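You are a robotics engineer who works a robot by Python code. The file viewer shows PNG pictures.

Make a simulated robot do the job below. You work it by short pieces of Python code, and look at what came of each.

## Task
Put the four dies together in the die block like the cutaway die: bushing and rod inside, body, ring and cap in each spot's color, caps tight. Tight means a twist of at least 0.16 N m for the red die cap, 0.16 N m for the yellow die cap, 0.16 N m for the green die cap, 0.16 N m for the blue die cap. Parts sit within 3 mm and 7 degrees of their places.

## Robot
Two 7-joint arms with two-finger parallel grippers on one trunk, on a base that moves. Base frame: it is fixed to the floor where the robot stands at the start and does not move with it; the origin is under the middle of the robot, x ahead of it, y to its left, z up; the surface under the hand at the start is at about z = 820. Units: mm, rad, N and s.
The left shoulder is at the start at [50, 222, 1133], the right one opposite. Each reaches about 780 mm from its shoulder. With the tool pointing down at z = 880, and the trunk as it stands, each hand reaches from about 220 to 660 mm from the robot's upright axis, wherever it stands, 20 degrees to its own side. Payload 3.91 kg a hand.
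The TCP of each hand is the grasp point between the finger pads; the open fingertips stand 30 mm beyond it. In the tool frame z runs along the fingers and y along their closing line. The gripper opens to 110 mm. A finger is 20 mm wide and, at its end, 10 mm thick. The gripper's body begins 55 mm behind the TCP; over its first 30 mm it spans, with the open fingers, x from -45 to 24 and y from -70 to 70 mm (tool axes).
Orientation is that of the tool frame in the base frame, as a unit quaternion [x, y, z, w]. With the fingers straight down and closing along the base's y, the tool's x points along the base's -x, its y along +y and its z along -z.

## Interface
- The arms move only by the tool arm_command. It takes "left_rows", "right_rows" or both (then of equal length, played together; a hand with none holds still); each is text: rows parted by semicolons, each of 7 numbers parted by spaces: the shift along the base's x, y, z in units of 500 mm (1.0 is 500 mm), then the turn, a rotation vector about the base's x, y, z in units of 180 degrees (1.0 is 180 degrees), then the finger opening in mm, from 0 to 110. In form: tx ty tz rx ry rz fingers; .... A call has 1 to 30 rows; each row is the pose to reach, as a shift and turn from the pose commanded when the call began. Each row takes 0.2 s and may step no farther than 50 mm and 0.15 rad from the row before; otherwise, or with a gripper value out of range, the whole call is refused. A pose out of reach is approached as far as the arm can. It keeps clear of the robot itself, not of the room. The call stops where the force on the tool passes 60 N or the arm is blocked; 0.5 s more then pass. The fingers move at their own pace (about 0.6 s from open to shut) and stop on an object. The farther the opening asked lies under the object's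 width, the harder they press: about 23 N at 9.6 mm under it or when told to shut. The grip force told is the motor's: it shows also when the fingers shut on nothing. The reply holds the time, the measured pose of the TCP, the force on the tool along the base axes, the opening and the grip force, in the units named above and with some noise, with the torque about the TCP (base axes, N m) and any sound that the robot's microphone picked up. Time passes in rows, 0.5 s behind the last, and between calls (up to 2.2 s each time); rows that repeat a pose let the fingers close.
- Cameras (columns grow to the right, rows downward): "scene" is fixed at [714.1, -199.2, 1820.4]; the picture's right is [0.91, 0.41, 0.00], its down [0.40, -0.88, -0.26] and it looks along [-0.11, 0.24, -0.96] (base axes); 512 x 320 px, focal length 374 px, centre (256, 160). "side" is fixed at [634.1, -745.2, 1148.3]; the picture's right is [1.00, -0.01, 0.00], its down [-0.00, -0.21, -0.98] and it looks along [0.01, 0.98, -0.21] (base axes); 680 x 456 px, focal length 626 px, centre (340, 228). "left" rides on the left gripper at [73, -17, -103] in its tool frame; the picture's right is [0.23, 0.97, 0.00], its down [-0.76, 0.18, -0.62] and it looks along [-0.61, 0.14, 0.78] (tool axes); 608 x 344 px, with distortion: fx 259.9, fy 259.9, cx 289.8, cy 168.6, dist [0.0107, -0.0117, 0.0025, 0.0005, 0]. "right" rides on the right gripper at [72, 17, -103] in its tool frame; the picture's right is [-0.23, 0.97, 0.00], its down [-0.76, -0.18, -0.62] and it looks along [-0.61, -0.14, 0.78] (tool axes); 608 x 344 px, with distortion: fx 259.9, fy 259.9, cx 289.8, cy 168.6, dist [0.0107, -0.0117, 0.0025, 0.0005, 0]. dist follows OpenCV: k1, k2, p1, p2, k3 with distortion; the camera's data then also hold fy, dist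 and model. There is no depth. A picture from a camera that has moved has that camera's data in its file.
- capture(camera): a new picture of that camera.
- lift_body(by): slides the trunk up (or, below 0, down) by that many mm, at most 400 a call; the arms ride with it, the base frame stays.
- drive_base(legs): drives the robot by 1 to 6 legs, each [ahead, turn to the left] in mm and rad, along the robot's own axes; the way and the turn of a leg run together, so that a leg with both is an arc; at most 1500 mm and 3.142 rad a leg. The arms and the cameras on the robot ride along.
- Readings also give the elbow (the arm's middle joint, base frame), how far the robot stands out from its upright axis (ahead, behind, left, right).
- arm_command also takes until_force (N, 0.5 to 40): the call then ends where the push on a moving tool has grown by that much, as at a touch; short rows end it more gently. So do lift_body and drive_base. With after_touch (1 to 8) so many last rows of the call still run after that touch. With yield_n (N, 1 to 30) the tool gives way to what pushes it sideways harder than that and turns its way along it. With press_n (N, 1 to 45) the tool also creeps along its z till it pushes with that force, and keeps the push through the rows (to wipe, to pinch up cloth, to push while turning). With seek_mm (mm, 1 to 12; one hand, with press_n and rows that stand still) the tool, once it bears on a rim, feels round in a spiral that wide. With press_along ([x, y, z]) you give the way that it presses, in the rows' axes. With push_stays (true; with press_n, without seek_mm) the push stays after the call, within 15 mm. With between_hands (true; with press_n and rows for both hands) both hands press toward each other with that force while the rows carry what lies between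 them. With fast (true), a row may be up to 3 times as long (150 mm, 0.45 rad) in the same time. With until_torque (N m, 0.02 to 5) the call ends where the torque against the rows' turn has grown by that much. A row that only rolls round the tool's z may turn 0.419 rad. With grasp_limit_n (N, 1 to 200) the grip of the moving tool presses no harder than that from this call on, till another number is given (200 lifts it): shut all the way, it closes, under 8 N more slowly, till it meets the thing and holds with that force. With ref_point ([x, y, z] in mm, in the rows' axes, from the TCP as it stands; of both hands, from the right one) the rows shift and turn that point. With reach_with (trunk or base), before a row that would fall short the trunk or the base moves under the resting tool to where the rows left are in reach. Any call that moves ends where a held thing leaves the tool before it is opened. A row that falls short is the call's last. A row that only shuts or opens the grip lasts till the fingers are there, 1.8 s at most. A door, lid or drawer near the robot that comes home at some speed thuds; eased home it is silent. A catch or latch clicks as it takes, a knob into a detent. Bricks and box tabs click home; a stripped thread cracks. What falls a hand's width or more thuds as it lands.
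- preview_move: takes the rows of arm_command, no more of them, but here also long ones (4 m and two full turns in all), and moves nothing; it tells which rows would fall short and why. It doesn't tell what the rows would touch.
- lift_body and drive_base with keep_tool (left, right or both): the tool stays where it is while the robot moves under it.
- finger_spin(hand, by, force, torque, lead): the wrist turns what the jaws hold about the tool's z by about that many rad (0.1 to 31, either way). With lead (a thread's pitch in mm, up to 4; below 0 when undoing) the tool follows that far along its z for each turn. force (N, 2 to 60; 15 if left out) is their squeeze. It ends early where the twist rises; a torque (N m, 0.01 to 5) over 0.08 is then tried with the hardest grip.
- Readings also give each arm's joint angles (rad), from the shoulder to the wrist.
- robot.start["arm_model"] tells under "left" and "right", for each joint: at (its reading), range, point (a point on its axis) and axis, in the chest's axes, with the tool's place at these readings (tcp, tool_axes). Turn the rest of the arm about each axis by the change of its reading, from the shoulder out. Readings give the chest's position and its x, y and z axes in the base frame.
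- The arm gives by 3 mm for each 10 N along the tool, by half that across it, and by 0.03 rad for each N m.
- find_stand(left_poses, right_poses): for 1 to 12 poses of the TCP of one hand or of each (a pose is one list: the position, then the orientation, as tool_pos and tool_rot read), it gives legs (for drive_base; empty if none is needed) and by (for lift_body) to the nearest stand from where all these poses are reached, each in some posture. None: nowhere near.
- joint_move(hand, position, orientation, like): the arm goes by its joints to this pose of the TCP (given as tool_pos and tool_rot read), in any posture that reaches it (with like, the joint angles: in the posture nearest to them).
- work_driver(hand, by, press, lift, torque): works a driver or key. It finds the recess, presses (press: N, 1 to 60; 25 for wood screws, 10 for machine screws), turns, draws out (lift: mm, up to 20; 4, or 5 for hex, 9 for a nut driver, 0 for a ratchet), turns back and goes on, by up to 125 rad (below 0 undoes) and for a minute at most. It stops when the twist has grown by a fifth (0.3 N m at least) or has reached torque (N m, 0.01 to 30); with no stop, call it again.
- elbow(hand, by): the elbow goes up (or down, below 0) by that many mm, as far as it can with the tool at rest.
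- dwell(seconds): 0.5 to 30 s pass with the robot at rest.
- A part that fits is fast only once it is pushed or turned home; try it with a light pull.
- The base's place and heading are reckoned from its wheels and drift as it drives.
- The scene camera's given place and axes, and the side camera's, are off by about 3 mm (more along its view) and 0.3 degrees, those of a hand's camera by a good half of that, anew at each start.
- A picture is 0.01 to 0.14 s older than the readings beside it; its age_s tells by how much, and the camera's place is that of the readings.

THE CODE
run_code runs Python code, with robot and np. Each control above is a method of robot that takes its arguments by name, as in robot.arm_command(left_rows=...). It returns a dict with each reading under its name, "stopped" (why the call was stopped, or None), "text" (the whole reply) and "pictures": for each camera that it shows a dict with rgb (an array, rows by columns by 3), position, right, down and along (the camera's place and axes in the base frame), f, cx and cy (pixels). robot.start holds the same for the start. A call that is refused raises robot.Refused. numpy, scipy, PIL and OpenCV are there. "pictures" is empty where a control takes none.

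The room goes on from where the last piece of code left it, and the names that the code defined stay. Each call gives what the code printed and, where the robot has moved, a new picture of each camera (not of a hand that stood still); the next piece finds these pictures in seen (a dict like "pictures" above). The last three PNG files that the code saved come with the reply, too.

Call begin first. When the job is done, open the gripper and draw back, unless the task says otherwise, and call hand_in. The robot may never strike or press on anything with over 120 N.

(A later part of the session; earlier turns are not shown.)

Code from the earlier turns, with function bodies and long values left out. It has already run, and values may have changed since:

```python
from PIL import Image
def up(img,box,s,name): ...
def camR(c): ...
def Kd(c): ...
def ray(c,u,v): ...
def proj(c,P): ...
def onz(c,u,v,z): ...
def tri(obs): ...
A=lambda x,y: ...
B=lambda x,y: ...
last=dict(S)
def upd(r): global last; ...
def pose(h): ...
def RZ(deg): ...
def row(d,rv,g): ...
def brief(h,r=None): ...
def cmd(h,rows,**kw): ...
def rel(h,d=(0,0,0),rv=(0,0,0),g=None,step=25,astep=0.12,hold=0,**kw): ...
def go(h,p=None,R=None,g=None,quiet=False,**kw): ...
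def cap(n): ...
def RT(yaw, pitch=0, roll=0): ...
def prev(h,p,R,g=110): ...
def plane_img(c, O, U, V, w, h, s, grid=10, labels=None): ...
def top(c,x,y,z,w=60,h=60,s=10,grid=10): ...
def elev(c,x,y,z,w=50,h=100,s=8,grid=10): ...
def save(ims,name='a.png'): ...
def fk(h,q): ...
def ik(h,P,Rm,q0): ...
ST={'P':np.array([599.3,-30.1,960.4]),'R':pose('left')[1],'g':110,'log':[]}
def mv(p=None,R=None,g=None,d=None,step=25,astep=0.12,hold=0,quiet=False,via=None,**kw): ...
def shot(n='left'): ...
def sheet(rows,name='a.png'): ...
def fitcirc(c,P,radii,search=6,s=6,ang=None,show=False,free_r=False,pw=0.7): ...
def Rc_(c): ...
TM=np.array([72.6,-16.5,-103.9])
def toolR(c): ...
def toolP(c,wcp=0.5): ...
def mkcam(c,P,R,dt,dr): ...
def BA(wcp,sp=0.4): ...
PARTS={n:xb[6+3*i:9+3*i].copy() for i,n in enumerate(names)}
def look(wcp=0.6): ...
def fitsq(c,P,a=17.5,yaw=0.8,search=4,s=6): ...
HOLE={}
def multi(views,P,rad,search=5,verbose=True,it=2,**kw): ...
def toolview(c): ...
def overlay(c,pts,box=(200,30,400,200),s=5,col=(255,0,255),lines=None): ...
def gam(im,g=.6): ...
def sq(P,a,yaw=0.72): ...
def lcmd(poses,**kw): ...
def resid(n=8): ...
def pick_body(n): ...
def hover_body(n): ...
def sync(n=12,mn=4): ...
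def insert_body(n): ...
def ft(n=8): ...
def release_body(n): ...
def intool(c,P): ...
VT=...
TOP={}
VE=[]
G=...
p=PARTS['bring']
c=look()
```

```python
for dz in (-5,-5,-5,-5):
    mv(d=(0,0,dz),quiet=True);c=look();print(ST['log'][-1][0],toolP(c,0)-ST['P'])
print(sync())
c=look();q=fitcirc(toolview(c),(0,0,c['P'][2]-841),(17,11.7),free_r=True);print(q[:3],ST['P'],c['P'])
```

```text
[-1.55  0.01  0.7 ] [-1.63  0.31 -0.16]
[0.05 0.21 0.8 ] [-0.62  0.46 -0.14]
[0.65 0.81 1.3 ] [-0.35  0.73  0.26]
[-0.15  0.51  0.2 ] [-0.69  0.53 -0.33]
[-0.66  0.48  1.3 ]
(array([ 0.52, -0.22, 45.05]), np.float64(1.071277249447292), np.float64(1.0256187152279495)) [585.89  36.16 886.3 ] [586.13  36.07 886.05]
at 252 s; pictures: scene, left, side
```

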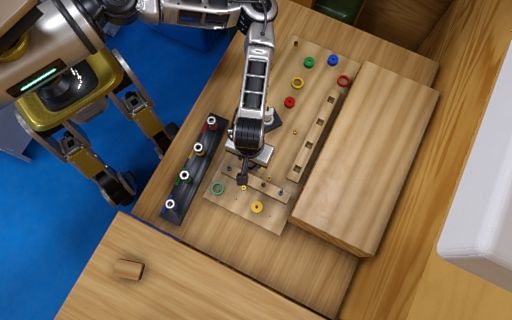

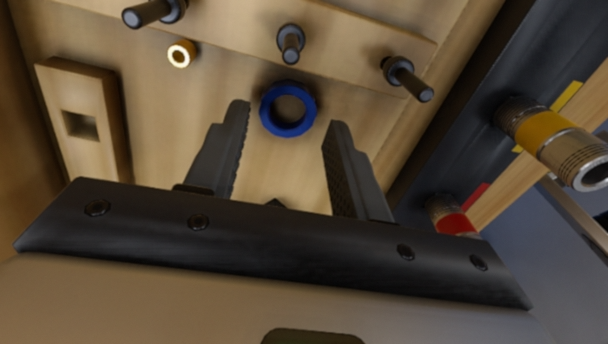

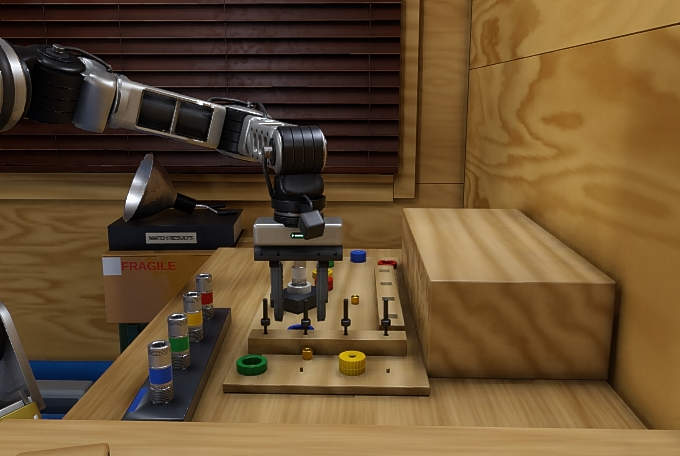

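```python
_old_lcmd=lcmd
def lcmd(poses,**kw):
    n0=len(ST['log'])
    r=_old_lcmd(poses,**kw)
    if len(ST['log'])==n0+1:
        c=r['pictures'].get('left')
        if c is not None:
            pc=np.array(c['position'])-pose('left')[1].apply(TM)
            a,b=ST['log'][-1];ST['log'][-1]=((a+pc-ST['P'])/2,b)
    return r
RING=(17.4,12.0)
def ringfit(c,z,search=4,ang=None):
    Q,s_,k,vis=fitcirc(toolview(c),(0,0,z),RING,free_r=True,show=True,search=search,ang=ang);return Q,k,vis
mv(d=ST['R'].apply([0.5,-0.2,0]),quiet=True)
r=mv((None,None,862.8),step=5,until_force=3,hold=1)
c=look();a=ringfit(c,21.8);print(a[:2])
mv(g=0,hold=3)
c=look();b=ringfit(c,21.8);print(b[:2])
mv(d=(0,0,20),step=5,quiet=True)
mv((None,None,985))
c=look();d=ringfit(c,21.8);print(d[:2])
t=TOP['blue']
mv((t[0],t[1],985),quiet=True)
mv((t[0],t[1],955),hold=1)
c=look();e=fitcirc(toolview(c),(0,0,c['P'][2]-901.5),(11,7),free_r=True,show=True);print(e[:3])
save([a[2],b[2],d[2],e[3]])
```

```text
left t=254 p=[586.1  36.1 862.2] ypr=[89.76 -0.24  0.08] F=[0.9 0.5 0.1] M=[-0.01  0.    0.02] w=43.7 g=0.1 stop=None
(array([-0.65,  0.29, 21.8 ]), np.float64(1.0065838110404424))
left t=255 p=[586.3  35.8 862.2] ypr=[89.92 -0.16  0.  ] F=[-0.4  0.7  0.4] M=[ 0.03  0.03 -0.02] w=35.0 g=23.6 stop=None
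(array([-0.84,  0.34, 21.8 ]), np.float64(1.0115326677237495))
left t=258 p=[586.4  36.4 985. ] ypr=[89.92 -0.16  0.  ] F=[0.2 0.2 0.5] M=[0. 0. 0.] w=35.0 g=22.8 stop=None
(array([-0.75,  0.35, 21.8 ]), np.float64(1.0153448939038217))
left t=261 p=[ 456.6 -155.7  955.5] ypr=[89.92 -0.16  0.  ] F=[-0.1 -0.1  0.2] M=[-0.01  0.02 -0.02] w=35.0 g=23.1 stop=None
(array([ 1.5 ,  0.21, 53.45]), np.float64(0.7674532734168729), np.float64(0.9911594729012456))
at 261 s; pictures: scene, left, side, a.png
```

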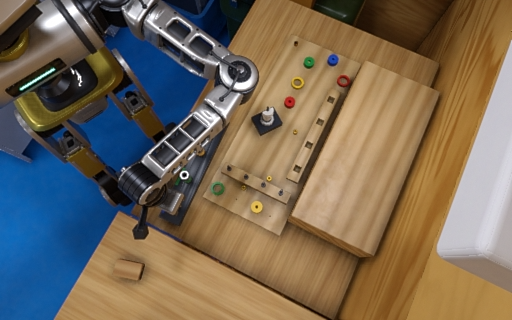

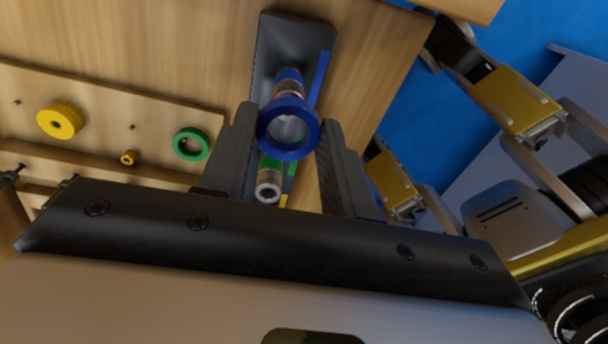

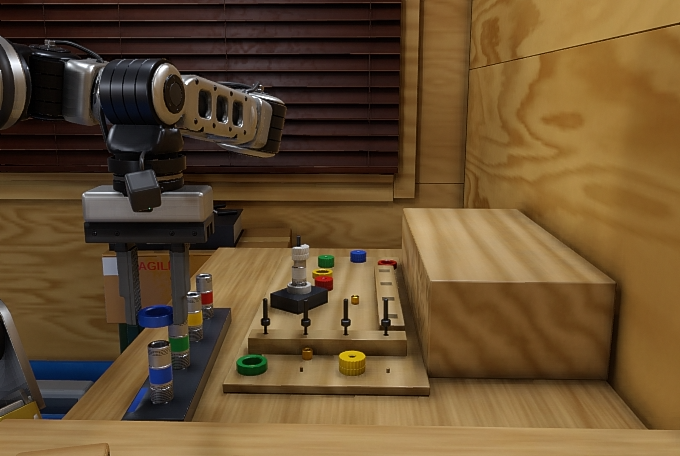

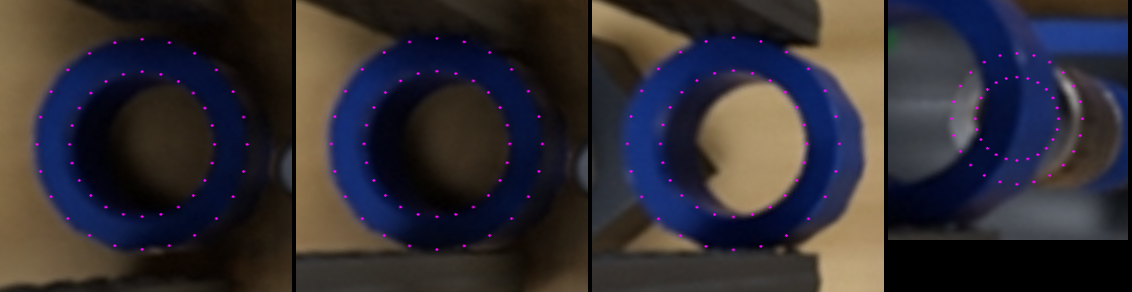

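```python
def topfit(c,zt=901.5,search=3,ang=None,ctr=(0,0)):
    Q,s_,k,vis=fitcirc(toolview(c),(ctr[0],ctr[1],c['P'][2]-zt),(11,7),free_r=True,show=True,search=search,ang=ang);return Q,k,vis
mv((None,None,990),hold=1,quiet=True);c=look();a=topfit(c);print(a[:2],c['P'],ST['P'],c['P']+c['R'].apply(a[0]))
mv((None,None,937),hold=1,step=15,quiet=True);c=look();b=topfit(c);print(b[:2],c['P'],ST['P'],c['P']+c['R'].apply(b[0]))
s2=cap('side')
save([a[2],b[2],gam(top(toolview(c),0,0,c['P'][2]-901.5,40,40,14,5)),elev(s2,462.8,-160.3,910,60,60,8)])
```

```text
(array([ 1.76, -0.5 , 88.59]), np.float64(0.975171824265358)) [ 454.76 -155.42  990.09] [ 454.48 -155.7   990.  ] [ 455.23 -156.86  901.49]
(array([ 0.19, -0.09, 34.71]), np.float64(0.9416701164512542)) [ 454.74 -155.86  936.21] [ 454.48 -155.7   937.  ] [ 454.8  -155.88  901.5 ]
at 263 s; pictures: scene, left, side, a.png
```

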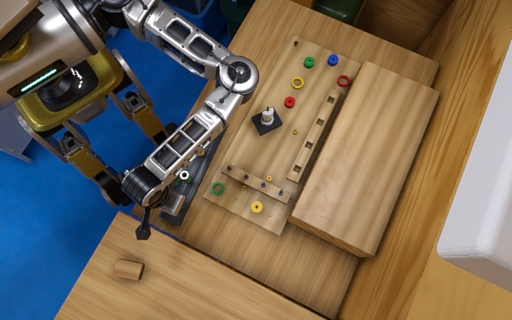

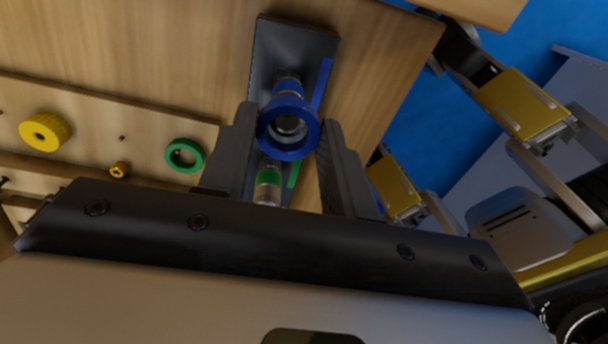

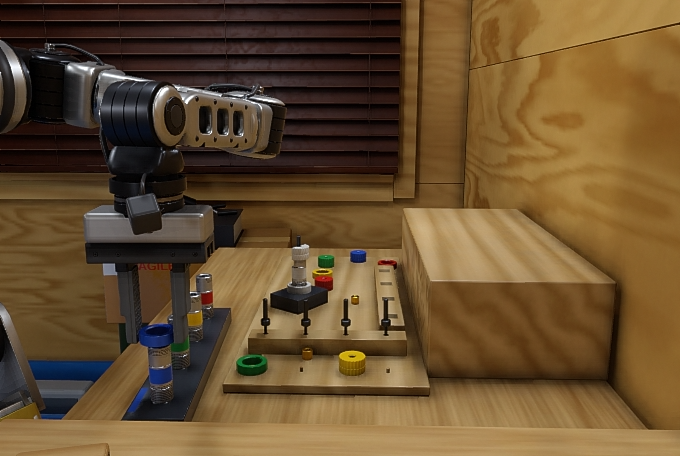

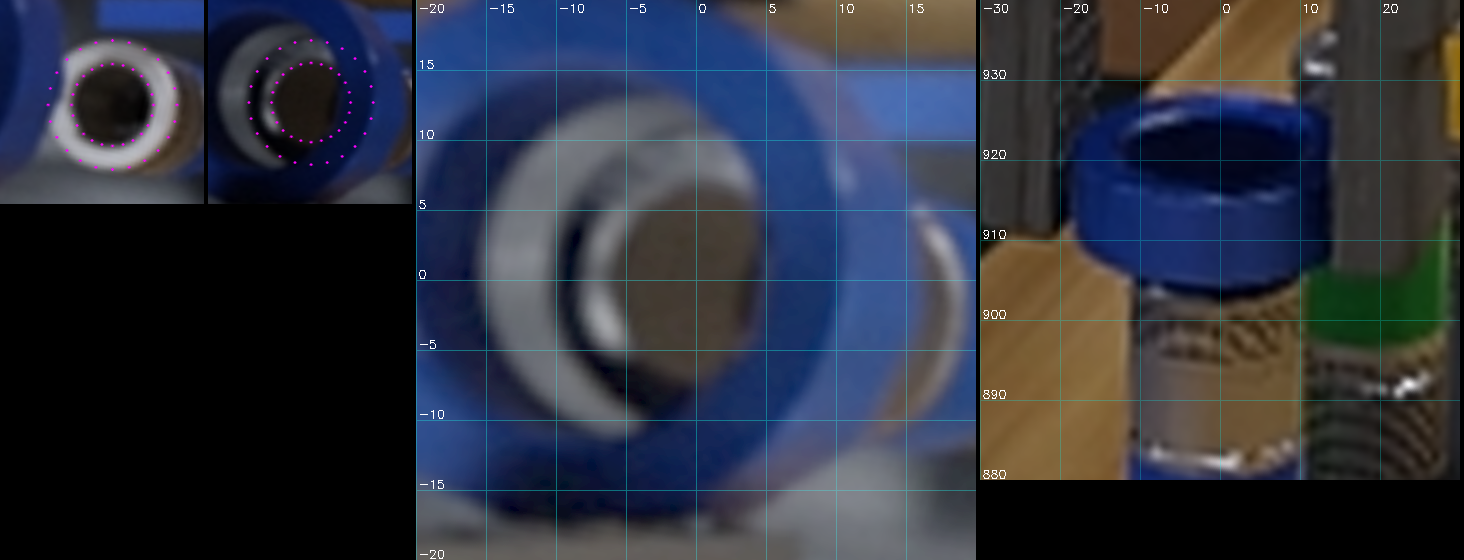

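```python
mv(d=ST['R'].apply([1.5,-0.65,0]),hold=1)
r=mv((None,None,920),step=1.5,until_force=4)
if not r['stopped']:
    r=mv((None,None,880),step=4,until_force=4)
if not r['stopped']:
    r=mv((None,None,868),step=1.5,until_force=3)
print(ft(2));c=look();b=ringfit(c,21.8);print(b[:2]);save(gam(overlay(c,None,(230,70,350,220),6)))
```

```text
left t=263 p=[ 455.3 -157.4  937.9] ypr=[89.84 -0.32  0.  ] F=[-0.1  0.1 -0.5] M=[0.01 0.   0.  ] w=35.0 g=23.3 stop=None
left t=266 p=[ 455.2 -158.1  918.9] ypr=[89.84 -0.32  0.  ] F=[-1.2  0.  -0.2] M=[0.   0.01 0.01] w=35.0 g=23.2 stop=None
left t=268 p=[ 455.3 -157.7  878.9] ypr=[89.84 -0.32  0.  ] F=[ 0.4 -0.5  0.3] M=[0.03 0.02 0.02] w=35.0 g=23.1 stop=None
left t=270 p=[ 456.2 -156.8  871.7] ypr=[89.84 -0.32  0.  ] F=[-0.8  0.7  0.3] M=[ 0.   -0.01 -0.03] w=35.0 g=23.2 stop=stopped in row 7 (left hand): the force on the tool changed by as much as was asked; the commanded pose now lies on the row's line, as far along as the tool got
(array([-1.1,  2. ,  0.4]), array([ 85.,  25., -10.]))
(array([-1.06,  0.01, 21.8 ]), np.float64(1.004295543885498))
at 271 s; pictures: scene, left, side, a.png
```

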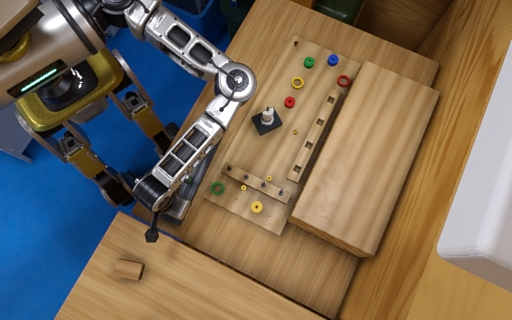

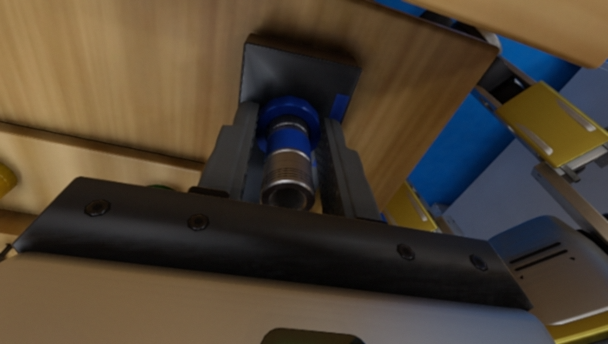

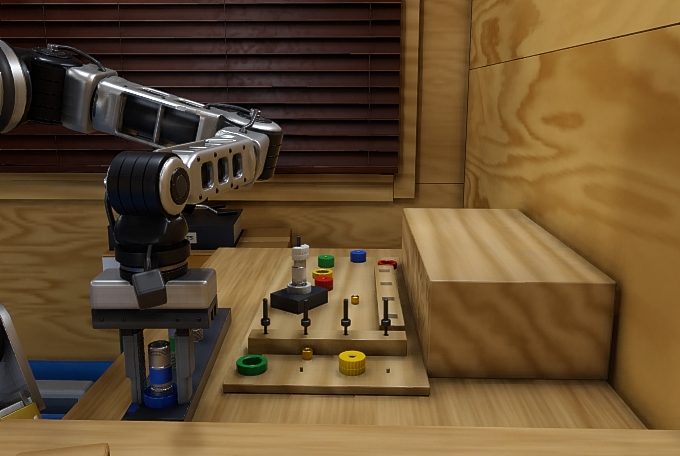

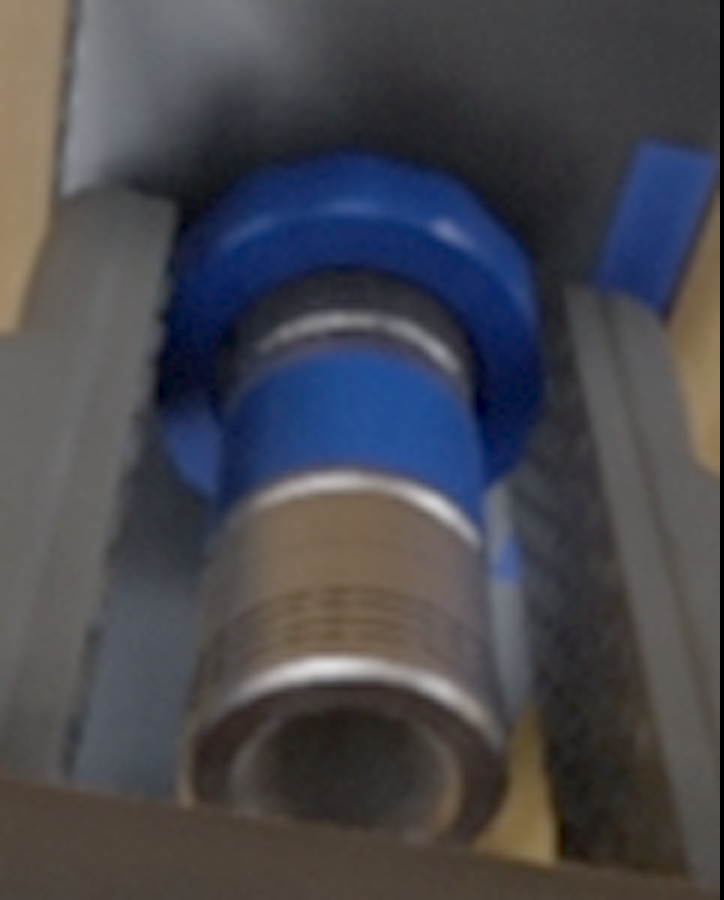

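```python
def release_ring():
    mv(g=46,hold=2,quiet=True);ST['log']=[]
    for z in (890,915,940,965): mv((None,None,z),step=13,quiet=True)
    sync()
def pick_ring(key,yaw=90):
    p=PARTS[key]
    mv((None,None,990),quiet=True)
    mv((p[0],p[1],990),RZ(yaw),g=45,quiet=True)
    mv((p[0],p[1],920),quiet=True);mv((p[0],p[1],890),hold=1,quiet=True);sync()
    c=look();Q,k,_=ringfit(c,c['P'][2]-841);print('ring at',Q,k);assert np.linalg.norm(Q[:2])<2.5
    mv(d=ST['R'].apply([Q[0],Q[1],0])*.8,quiet=True)
    r=mv((None,None,862.8),step=5,until_force=3,hold=1);assert not r['stopped']
    mv(g=0,hold=3);assert 33<last['left_gripper_width']<36.5
    z=21.5
    r=mv(d=(0,0,20),step=5,quiet=True)
    mv((None,None,990),quiet=True)
    c=look();Q,k,vis=ringfit(c,z);print('held',Q,k)
    return Q,vis
def place_ring(n,Q):
    t=TOP[n]
    mv((t[0],t[1],990),hold=1,quiet=True)
    c=look();a=topfit(c);print('top from 990',a[:2])
    e=a[0][:2]-Q[:2];assert np.linalg.norm(e)<3.5
    mv(d=ST['R'].apply([e[0],e[1],0])*.8+[0,0,-53],step=15,hold=1,quiet=True)
    c=look();b=topfit(c);print('top near',b[:2])
    r=mv((None,None,920),step=1.5,until_force=4,quiet=True)
    if not r['stopped']: r=mv((None,None,880),step=4,until_force=4,quiet=True)
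    if not r['stopped']: r=mv((None,None,868),step=1.5,until_force=3,quiet=True)
    print(ft(2))
    return last['left_tool_pos'][2]<875,a[2],b[2]
release_ring()
Q,v0=pick_ring('gring')
ok,v1,v2=place_ring('green',Q)
save([v0,v1,v2])
if ok: release_ring()
```

```text
ring at [-1.03 -0.23 48.68] 1.0027983023939455
left t=282 p=[534.  -65.4 862.7] ypr=[90.   -0.24  0.08] F=[ 0.6  0.1 -0.1] M=[ 0.01 -0.02 -0.01] w=45.5 g=0.1 stop=None
left t=283 p=[534.  -65.5 862.7] ypr=[90.   -0.32  0.  ] F=[ 0.4 -0.2  0.5] M=[ 0.03 -0.01  0.02] w=35.2 g=22.8 stop=None
held [-0.08  0.14 21.5 ] 0.9982889844257505
top from 990 (array([ 0.14, -1.06, 88.53]), np.float64(0.9636366097767408))
top near (array([-0.11,  0.9 , 35.04]), np.float64(1.0020770113747268))
left t=295 p=[454.4 -76.5 873.9] ypr=[89.84  0.08  0.24] F=[-1.3 -0.3 -0.8] M=[0.   0.   0.01] w=35.2 g=23.1 stop=stopped in row 7 (left hand): the force on the tool changed by as much as was asked; the commanded pose now lies on the row's line, as far along as the tool got
(array([0.15, 0.4 , 0.1 ]), array([-15., -15.,  -5.]))
at 300 s; pictures: scene, left, side, a.png
```

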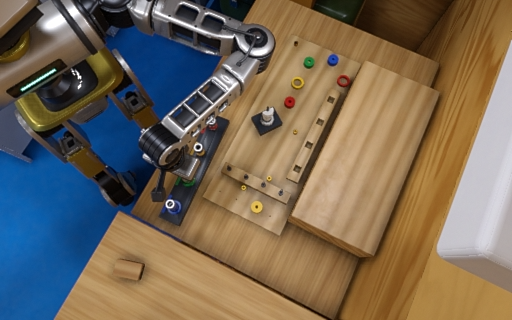

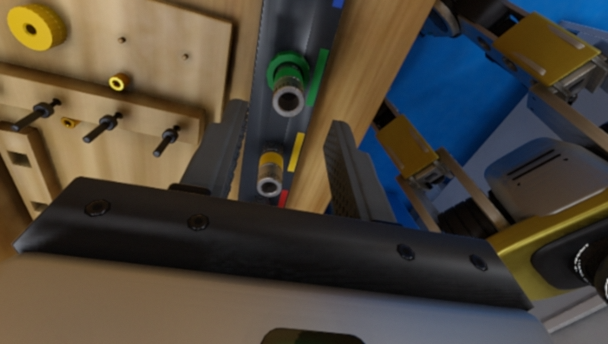

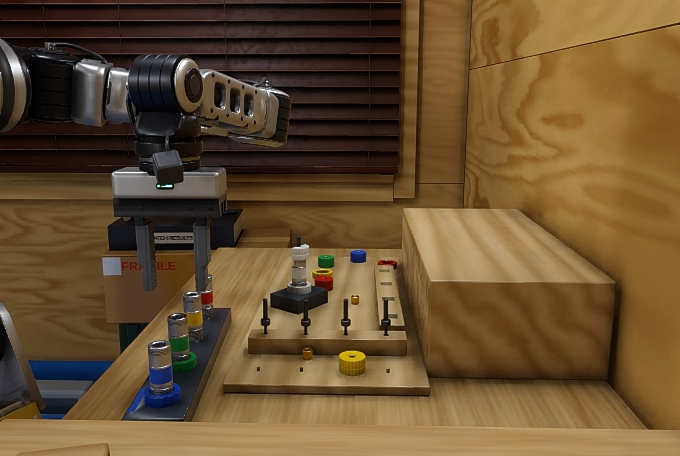

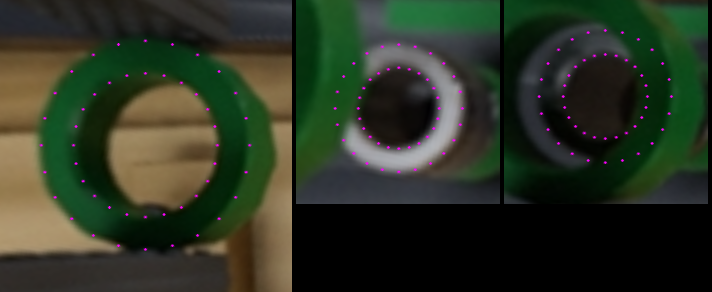

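```python
Q,v0=pick_ring('yring')
ok,v1,v2=place_ring('yellow',Q)
save([v0,v1,v2])
if ok: release_ring()
```

```text
ring at [-0.76  0.76 48.22] 0.9911369110505148
left t=309 p=[611.5 307.8 863. ] ypr=[89.84 -0.08  0.24] F=[0.2 0.2 0.2] M=[0.02 0.05 0.  ] w=45.0 g=0.1 stop=None
left t=310 p=[611.4 308.3 863. ] ypr=[89.84 -0.08  0.24] F=[ 0.6  0.2 -0.2] M=[ 0.    0.01 -0.01] w=34.1 g=23.1 stop=None
held [ 0.22  0.24 21.5 ] 1.0119028656226725
top from 990 (array([ 0.41, -1.77, 88.56]), np.float64(0.9680587536417162))
top near (array([ 0.16,  0.51, 35.19]), np.float64(0.9779320595518795))
left t=322 p=[454.7   4.1 888.1] ypr=[89.84 -0.08  0.24] F=[ 0.1 -0.1  0.4] M=[0.01 0.01 0.  ] w=34.1 g=23.4 stop=stopped in row 10 (left hand): the force on the tool changed by as much as was asked; the commanded pose now lies on the row's line, as far along as the tool got
(array([-0.6,  0. , -0.6]), array([-10.,  20., -20.]))
at 324 s; pictures: scene, left, side, a.png
```

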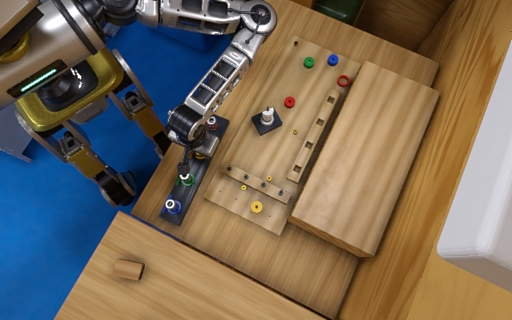

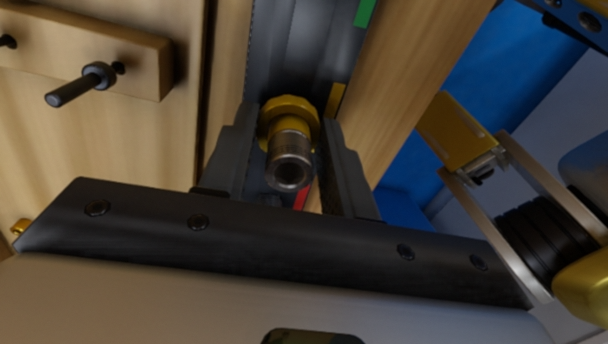

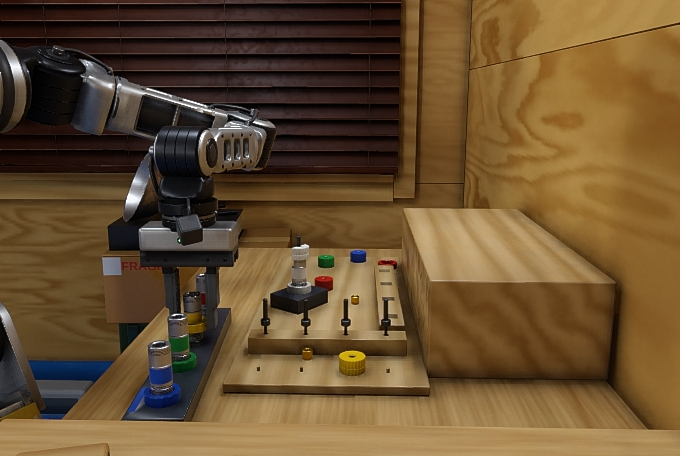

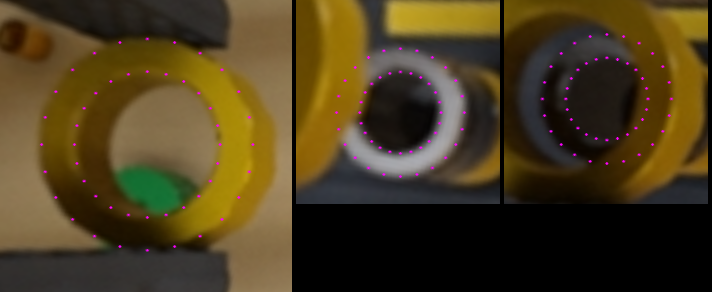

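```python
c=look();print(topfit(c)[:2],ringfit(c,21.5)[:2])
mv(d=(-0.8,0,0),quiet=True)
r=mv((None,None,868),step=1.5,until_force=4);print(ft(2))
if last['left_tool_pos'][2]<875: release_ring()
```

```text
(array([  0.04,   1.04, -13.47]), np.float64(0.9857411252890341)) (array([ 0.2 ,  0.55, 21.5 ]), np.float64(0.9790053137482315))
left t=327 p=[453.4   4.  872.1] ypr=[89.84 -0.08  0.24] F=[-0.1  0.2  1.1] M=[-0.01  0.01 -0.02] w=34.1 g=23.1 stop=stopped in row 13 (left hand): the force on the tool changed by as much as was asked; the commanded pose now lies on the row's line, as far along as the tool got
(array([-0.35, -0.5 ,  0.05]), array([-5., 25., -5.]))
at 332 s; pictures: scene, left, side
```

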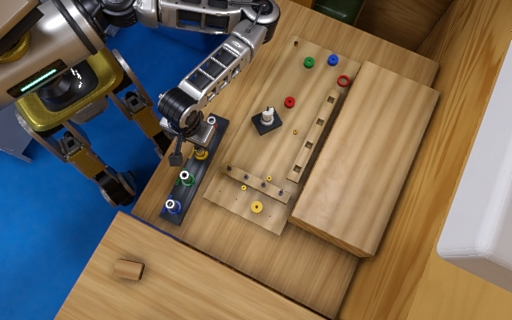

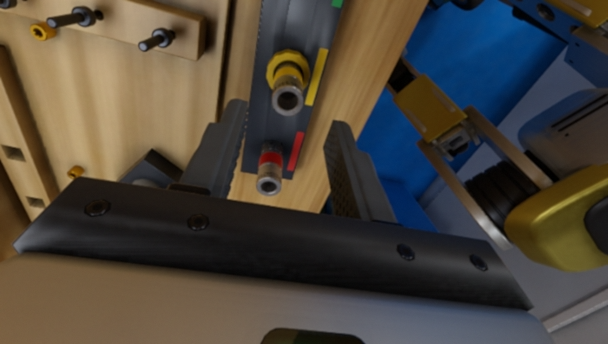

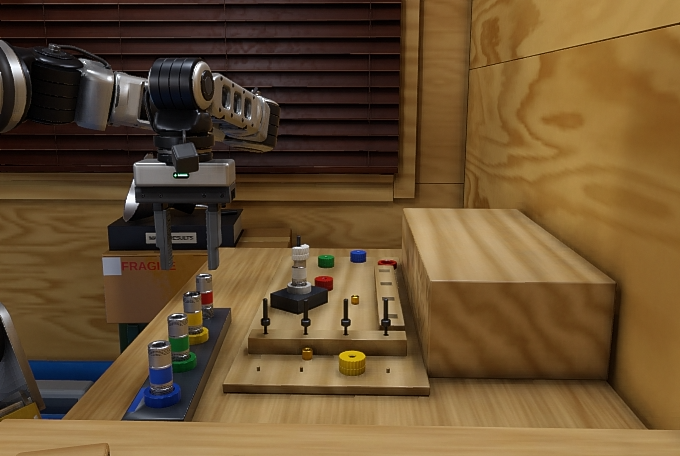

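```python
p=PARTS['rring'].copy();p[2]=841
Rr=RT(-2,20)
def tcp_for(F,R): return np.array(F,float)-R.apply([0,0,30])
mv((None,None,1000),quiet=True)
mv((640,330,1010),RZ(0),g=45,quiet=True)
mv(tcp_for((p[0]+3,p[1],960),Rr),Rr,quiet=True)
r=mv(tcp_for((p[0]+3,p[1],890),Rr),until_force=4,step=10,hold=1)
r=mv(tcp_for((p[0]+3,p[1],860),Rr),until_force=4,step=10,hold=1)
c=look();Q,s_,k,vis=fitcirc(c,p,RING,free_r=True,show=True);print(Q,k,c['P'],ST['P'],resid())
s2=cap('side');save([vis,overlay(s2,None,(320,120,440,300),4)])
```

```text
left t=342 p=[723.5 369.2 917.8] ypr=[ -2.16 -20.03   0.38] F=[-0.2 -0.4 -0.4] M=[0.   0.01 0.01] w=45.1 g=0.0 stop=None
left t=343 p=[724.3 369.3 887.6] ypr=[ -2.28 -20.16   0.41] F=[ 0.  -0.7  0.1] M=[0. 0. 0.] w=45.1 g=0.1 stop=None
[731.29 369.5  841.  ] 1.029488462057214 [723.91 368.74 888.01] [723.43 368.86 888.19] (array([ 0.31, -0.21,  0.08]), array([ 0.2 ,  0.07, -0.16]), 8)
at 343 s; pictures: scene, left, side, a.png
```

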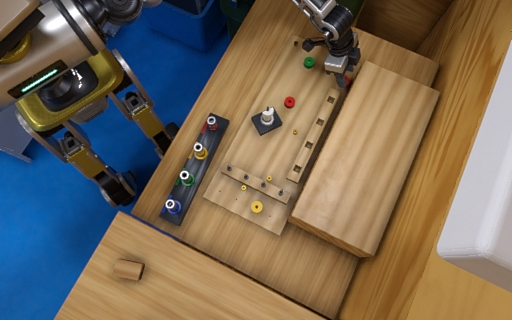

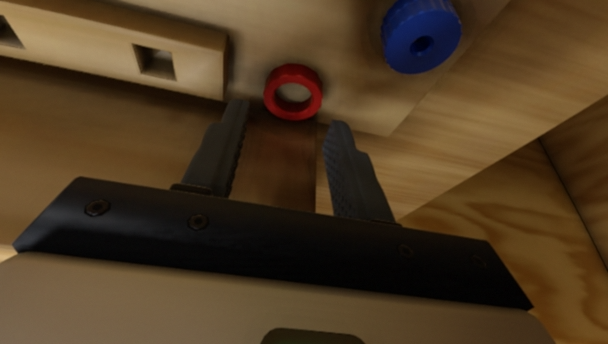

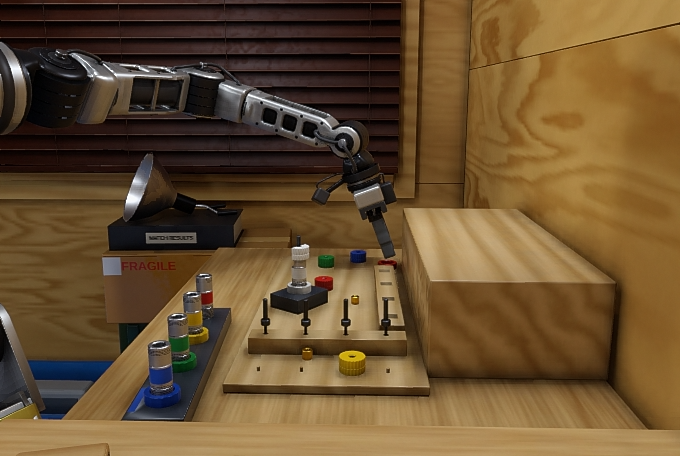

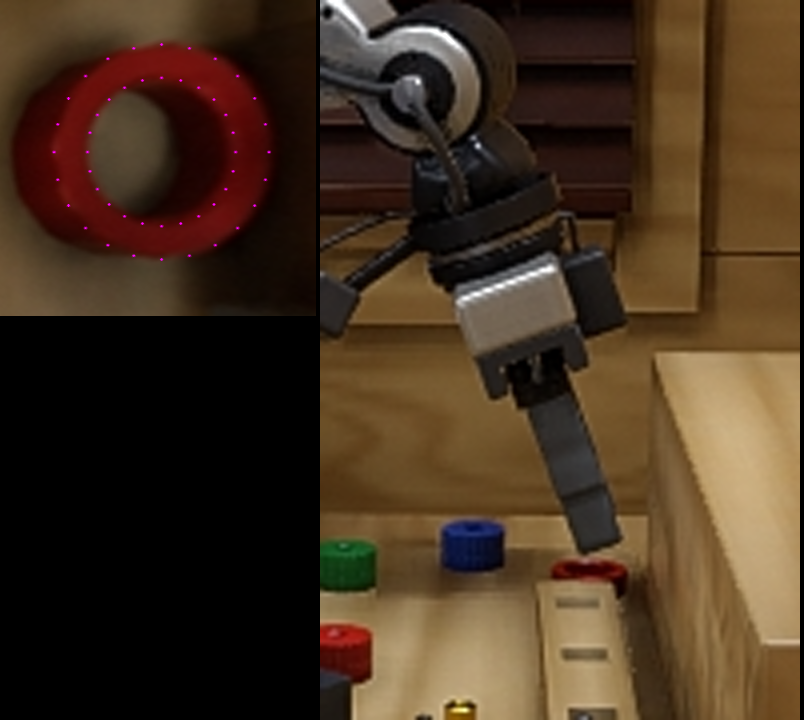

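```python
r=mv(tcp_for((p[0]+2.7,p[1]+.6,836.0),Rr),until_force=3,step=4,hold=1);assert not r['stopped']
mv(g=0,hold=3)
c=look();Q,s_,k,v0=fitcirc(c,p,RING,free_r=True,show=True,search=3);print(Q,k,c['P'])
qr=intool(c,Q);print('ring top centre in tool',qr)
mv(d=(0,0,25),step=5,until_force=6,quiet=True)
mv(d=(-10,0,110),quiet=True)
c=look();P=c['P']+c['R'].apply(qr);Q2,s_,k,v1=fitcirc(c,P,RING,free_r=True,show=True,search=3);print(Q2-P,k)
Rr2=RT(90,20);t=TOP['red']
mv((560,230,1010),quiet=True)
prev('left',np.array([t[0],t[1],980])-Rr2.apply(qr),Rr2,0)
mv(np.array([t[0],t[1],980])-Rr2.apply(qr),Rr2,hold=1)
c=look();P=c['P']+c['R'].apply(qr);Q2,s_,k,v2=fitcirc(c,P,RING,free_r=True,show=True,search=3);print(Q2,Q2-P,k)
T2,s_,k,v3=fitcirc(c,(t[0],t[1],901.5),(11,7),free_r=True,show=True,search=3);print(T2,k)
save([v0,v1,v2,v3])
```

```text
left t=345 p=[723.3 367.9 863.3] ypr=[ -2.28 -20.16   0.41] F=[ 0.7 -0.3  0.7] M=[-0.02  0.01  0.  ] w=45.1 g=0.1 stop=None
left t=346 p=[723.4 368.1 863.5] ypr=[ -2.28 -20.16   0.41] F=[-0.3  0.  -0.6] M=[ 0.01 -0.02  0.04] w=34.8 g=23.1 stop=None
[732.3  369.07 841.  ] 1.0306358247607852 [723.14 369.1  863.87]
ring top centre in tool [-0.72  0.17 24.63]
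[0.22 0.08 0.  ] 1.0194611108778977
every row is in reach
left t=354 p=[ 452.2   76.2 1002.2] ypr=[ 90.07 -19.79   0.07] F=[ 0.   0.6 -0.1] M=[-0.01  0.   -0.01] w=34.8 g=23.3 stop=None
[452.66  84.75 979.9 ] [-0.16 -0.46  0.  ] 1.0196988363690944
[452.17  83.82 901.5 ] 0.9714209421461729
at 355 s; pictures: scene, left, side, a.png
```

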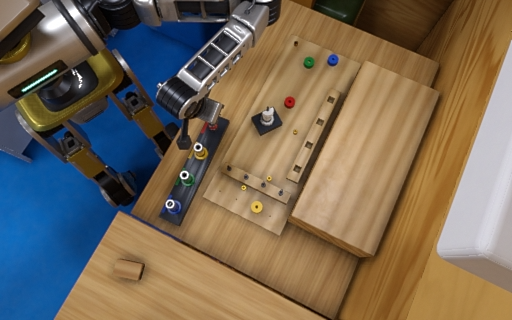

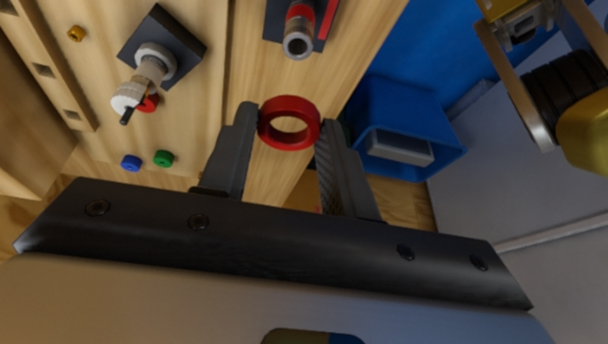

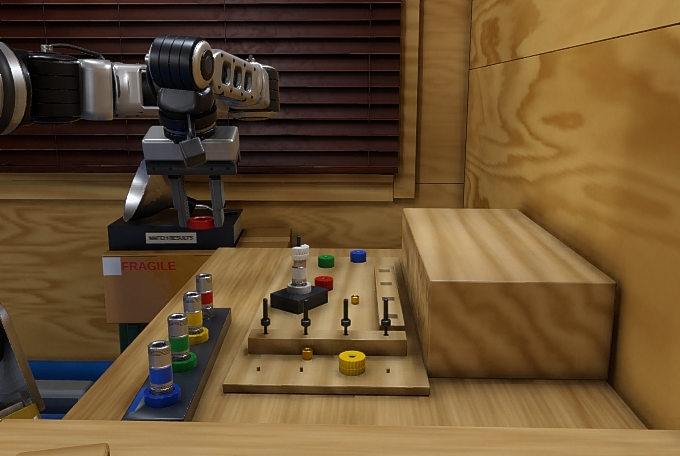

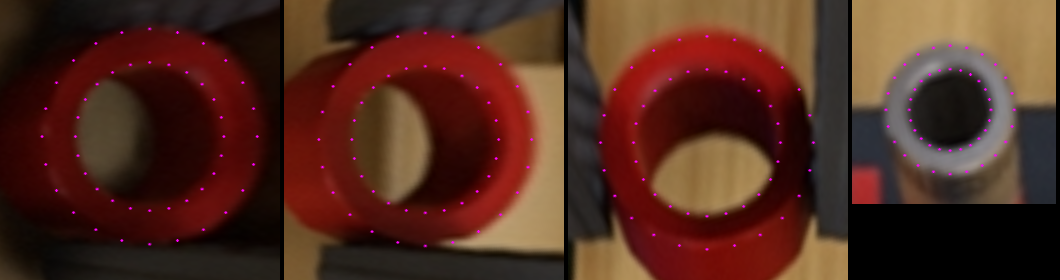

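```python
mv(d=(-0.4,0.8,-40),hold=1,step=15)
c=look();T2,s_,k,v2=fitcirc(c,(t[0],t[1],901.5),(11,7),free_r=True,show=True,search=3);print(T2,k,c['P']+c['R'].apply(qr))
mv(d=(0,0,-24),hold=1,step=10)
c=look();P=c['P']+c['R'].apply(qr);print(P)
s2=cap('side')
save([v2,gam(top(c,t[0],t[1],901.5,44,44,12,5)),elev(s2,458.9,77.9,910,60,60,8)])
```

```text
left t=356 p=[453.6  75.8 962.6] ypr=[ 89.73 -19.79   0.13] F=[0.  0.3 0.4] M=[ 0.   -0.02  0.  ] w=34.8 g=23.0 stop=None
[452.72  83.61 901.5 ] 0.9535047022208165 [452.73  85.44 939.62]
left t=356 p=[452.8  76.5 939.5] ypr=[ 89.73 -20.11   0.13] F=[-0.3 -0.7  1.2] M=[-0.03 -0.02  0.03] w=34.8 g=22.7 stop=None
[452.4   85.93 915.96]
at 356 s; pictures: scene, left, side, a.png
```

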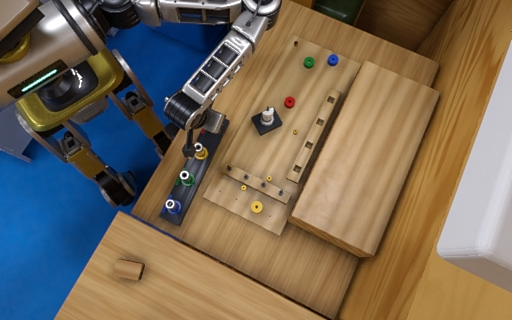

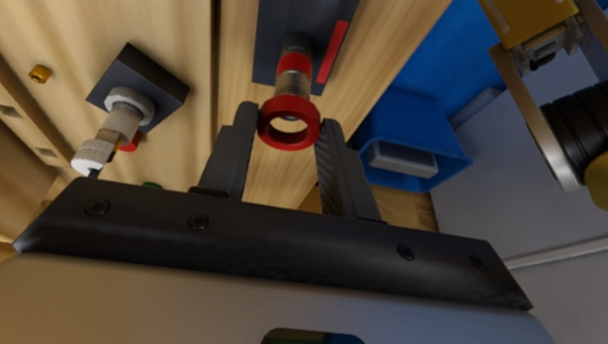

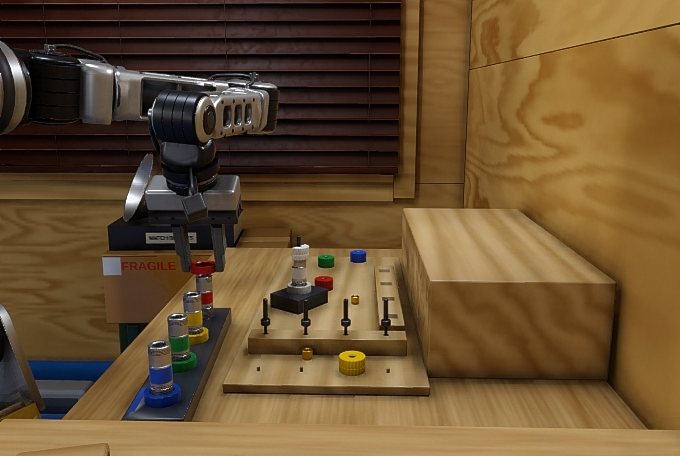

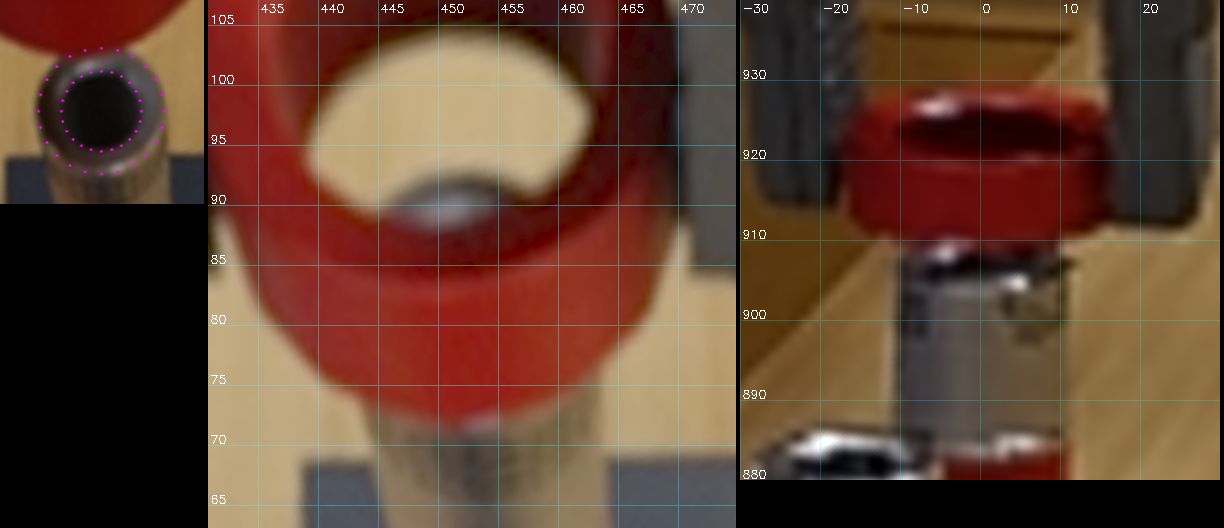

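```python
r=mv(d=(0,0,-18),step=1.5,until_force=4)
if not r['stopped']: r=mv((None,None,882),step=3,until_force=5)
if not r['stopped']: r=mv((None,None,870),step=1.5,until_force=3)
print(ft(2))
```

```text
left t=359 p=[452.3  74.8 920.4] ypr=[ 89.73 -19.95   0.13] F=[-0.7 -1.  -0.3] M=[-0.02  0.03  0.04] w=34.8 g=23.4 stop=None
left t=362 p=[452.6  76.1 882.1] ypr=[ 89.73 -19.95   0.13] F=[-0.3  0.4  0. ] M=[-0.01  0.    0.  ] w=34.8 g=23.0 stop=None
left t=364 p=[452.3  76.9 874.6] ypr=[ 89.73 -19.95   0.13] F=[-0.2  0.   0.2] M=[ 0.   -0.01  0.03] w=34.8 g=23.1 stop=stopped in row 8 (left hand): the force on the tool changed by as much as was asked; the commanded pose now lies on the row's line, as far along as the tool got
(array([-0.7 ,  0.25, -0.4 ]), array([-5.,  0., 10.]))
at 365 s; pictures: scene, left, side
```

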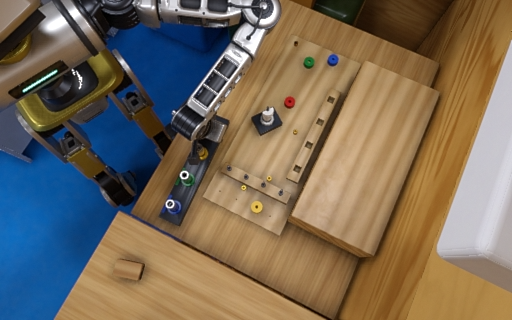

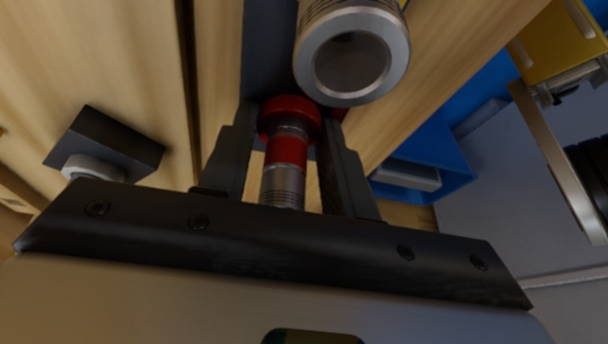

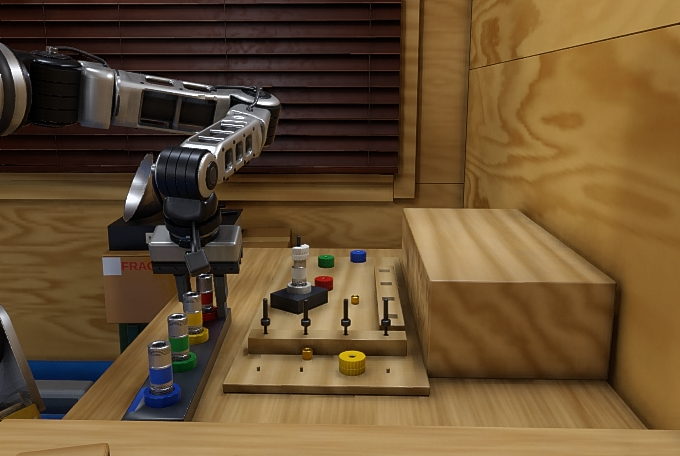

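```python
release_ring()
mv((None,None,990),quiet=True);mv((520,60,1000),RZ(90),quiet=True)
BU=(5.75,3.0)
def bushfit(c,z,ctr=(0,0),search=2.5):
    Q,s_,k,vis=fitcirc(toolview(c),(ctr[0],ctr[1],z),BU,free_r=True,show=True,search=search,s=10);return Q,k,vis
def pick_bush(key,yaw=90,off=0.,vis_ok=True):
    # off: where the bushing shall sit along tool x
    p=PARTS[key];R=RZ(yaw);o=R.apply([off,0,0])
    mv((None,None,990),quiet=True)
    mv((p[0]-o[0],p[1]-o[1],990),R,g=24,quiet=True)
    mv((None,None,945),quiet=True);r=mv((None,None,890),hold=1,step=10,until_force=3,quiet=True);assert not r['stopped'];sync()
    c=look();Q,k,v0=bushfit(c,c['P'][2]-843,(off,0));print('bush at',Q,k)
    e=Q[:2]-[off,0]
    if vis_ok:
        assert np.linalg.norm(e)<2.5
        mv(d=ST['R'].apply([e[0],e[1],0])*.8,quiet=True)
    r=mv((None,None,867.3),step=5,until_force=3,hold=1);assert not r['stopped']
    mv(g=0,hold=3);assert 9<last['left_gripper_width']<13
    mv(d=(0,0,20),step=5,quiet=True)
    mv((None,None,990),quiet=True)
    c=look();Q,k,v1=bushfit(c,24.3,(off,0));print('held',Q,k)
    return Q,v0,v1
def hover_top(n,Q,z1=975,z2=942):
    t=TOP[n];o=ST['R'].apply([Q[0],Q[1],0])
    mv((t[0]-o[0],t[1]-o[1],990),quiet=True)
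    mv((None,None,z1),hold=1,quiet=True)
    c=look();a=topfit(c,901.2,ctr=Q[:2]);print('top from above',a[:2])
    e=a[0][:2]-Q[:2];assert np.linalg.norm(e)<3.5
    mv(d=ST['R'].apply([e[0],e[1],0])*.7+[0,0,z2-z1],step=12,hold=1,quiet=True)
    c=look();b=topfit(c,901.2,ctr=Q[:2]);print('top near',b[:2],'part',Q)
    return a,b,c
Q,v0,v1=pick_bush('b3')
a,b,c=hover_top('red',Q)
save([v0,v1,a[2],b[2],gam(overlay(c,None,(255,80,325,160),6))])
```

```text
bush at [-0.99  0.96 46.86] 1.0113599581816084
left t=380 p=[663.8 167.8 867.9] ypr=[89.68 -0.08  0.24] F=[ 0.1 -0.1 -0.2] M=[ 0.03 -0.02  0.02] w=23.7 g=0.1 stop=None
left t=381 p=[663.8 167.9 867.8] ypr=[89.68 -0.08  0.24] F=[-0.2 -0.6  0.3] M=[-0.02  0.02 -0.01] w=11.3 g=22.5 stop=None
held [-0.14  0.53 24.3 ] 1.0246117475036922
top from above (array([ 0.86,  0.89, 73.77]), np.float64(0.9790567072155365))
top near (array([ 2.4 ,  1.92, 40.72]), np.float64(0.9560359020648532)) part [-0.14  0.53 24.3 ]
at 388 s; pictures: scene, left, side, a.png
```

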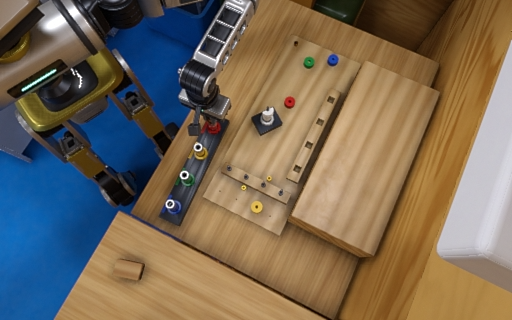

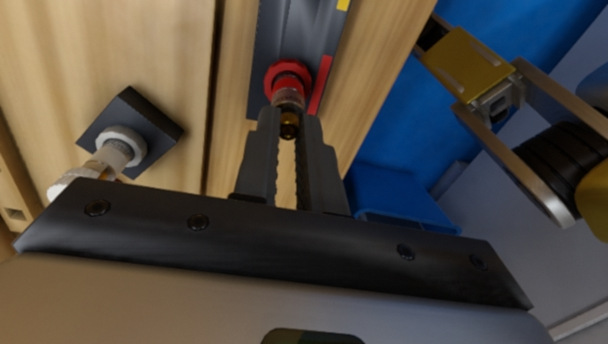

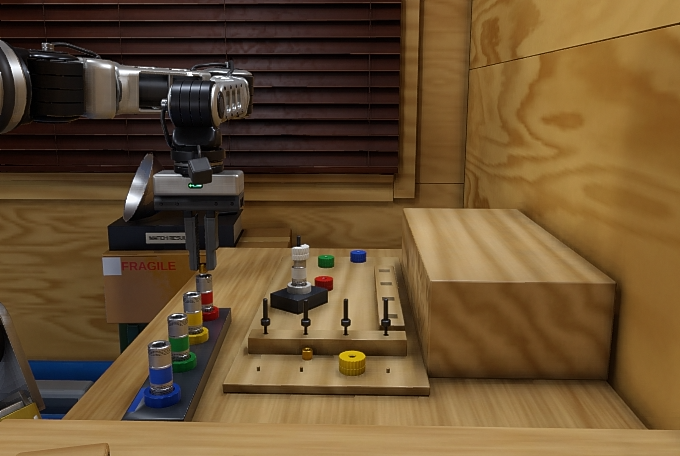

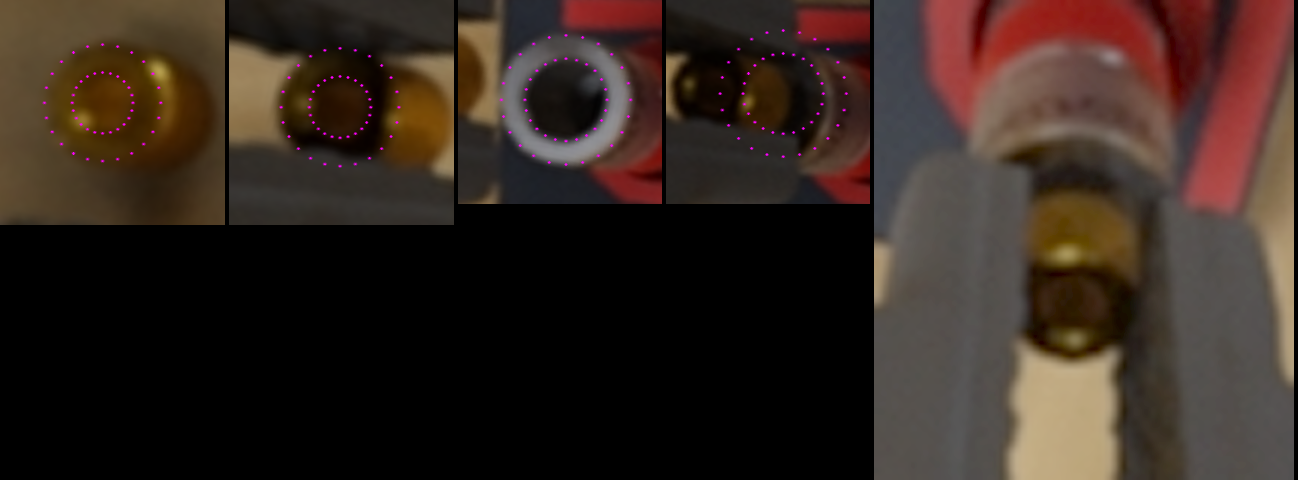

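```python
def circ(P,r,n=36): 
    t=np.linspace(0,2*np.pi,n,endpoint=False);return np.array(P)+np.c_[r*np.cos(t),r*np.sin(t),0*t]
def toolov(c,pts,box=(262,82,316,146),s=12): return gam(overlay(toolview(c),pts,box,s))
zt=c['P'][2]-901.2
s2=cap('side')
save([toolov(c,np.vstack([circ((0,0,zt),11),circ((0,0,36.5),5.75,18)])),elev(s2,458.9,77.9,915,40,50,15)])
```

```text
at 388 s; pictures: a.png
```

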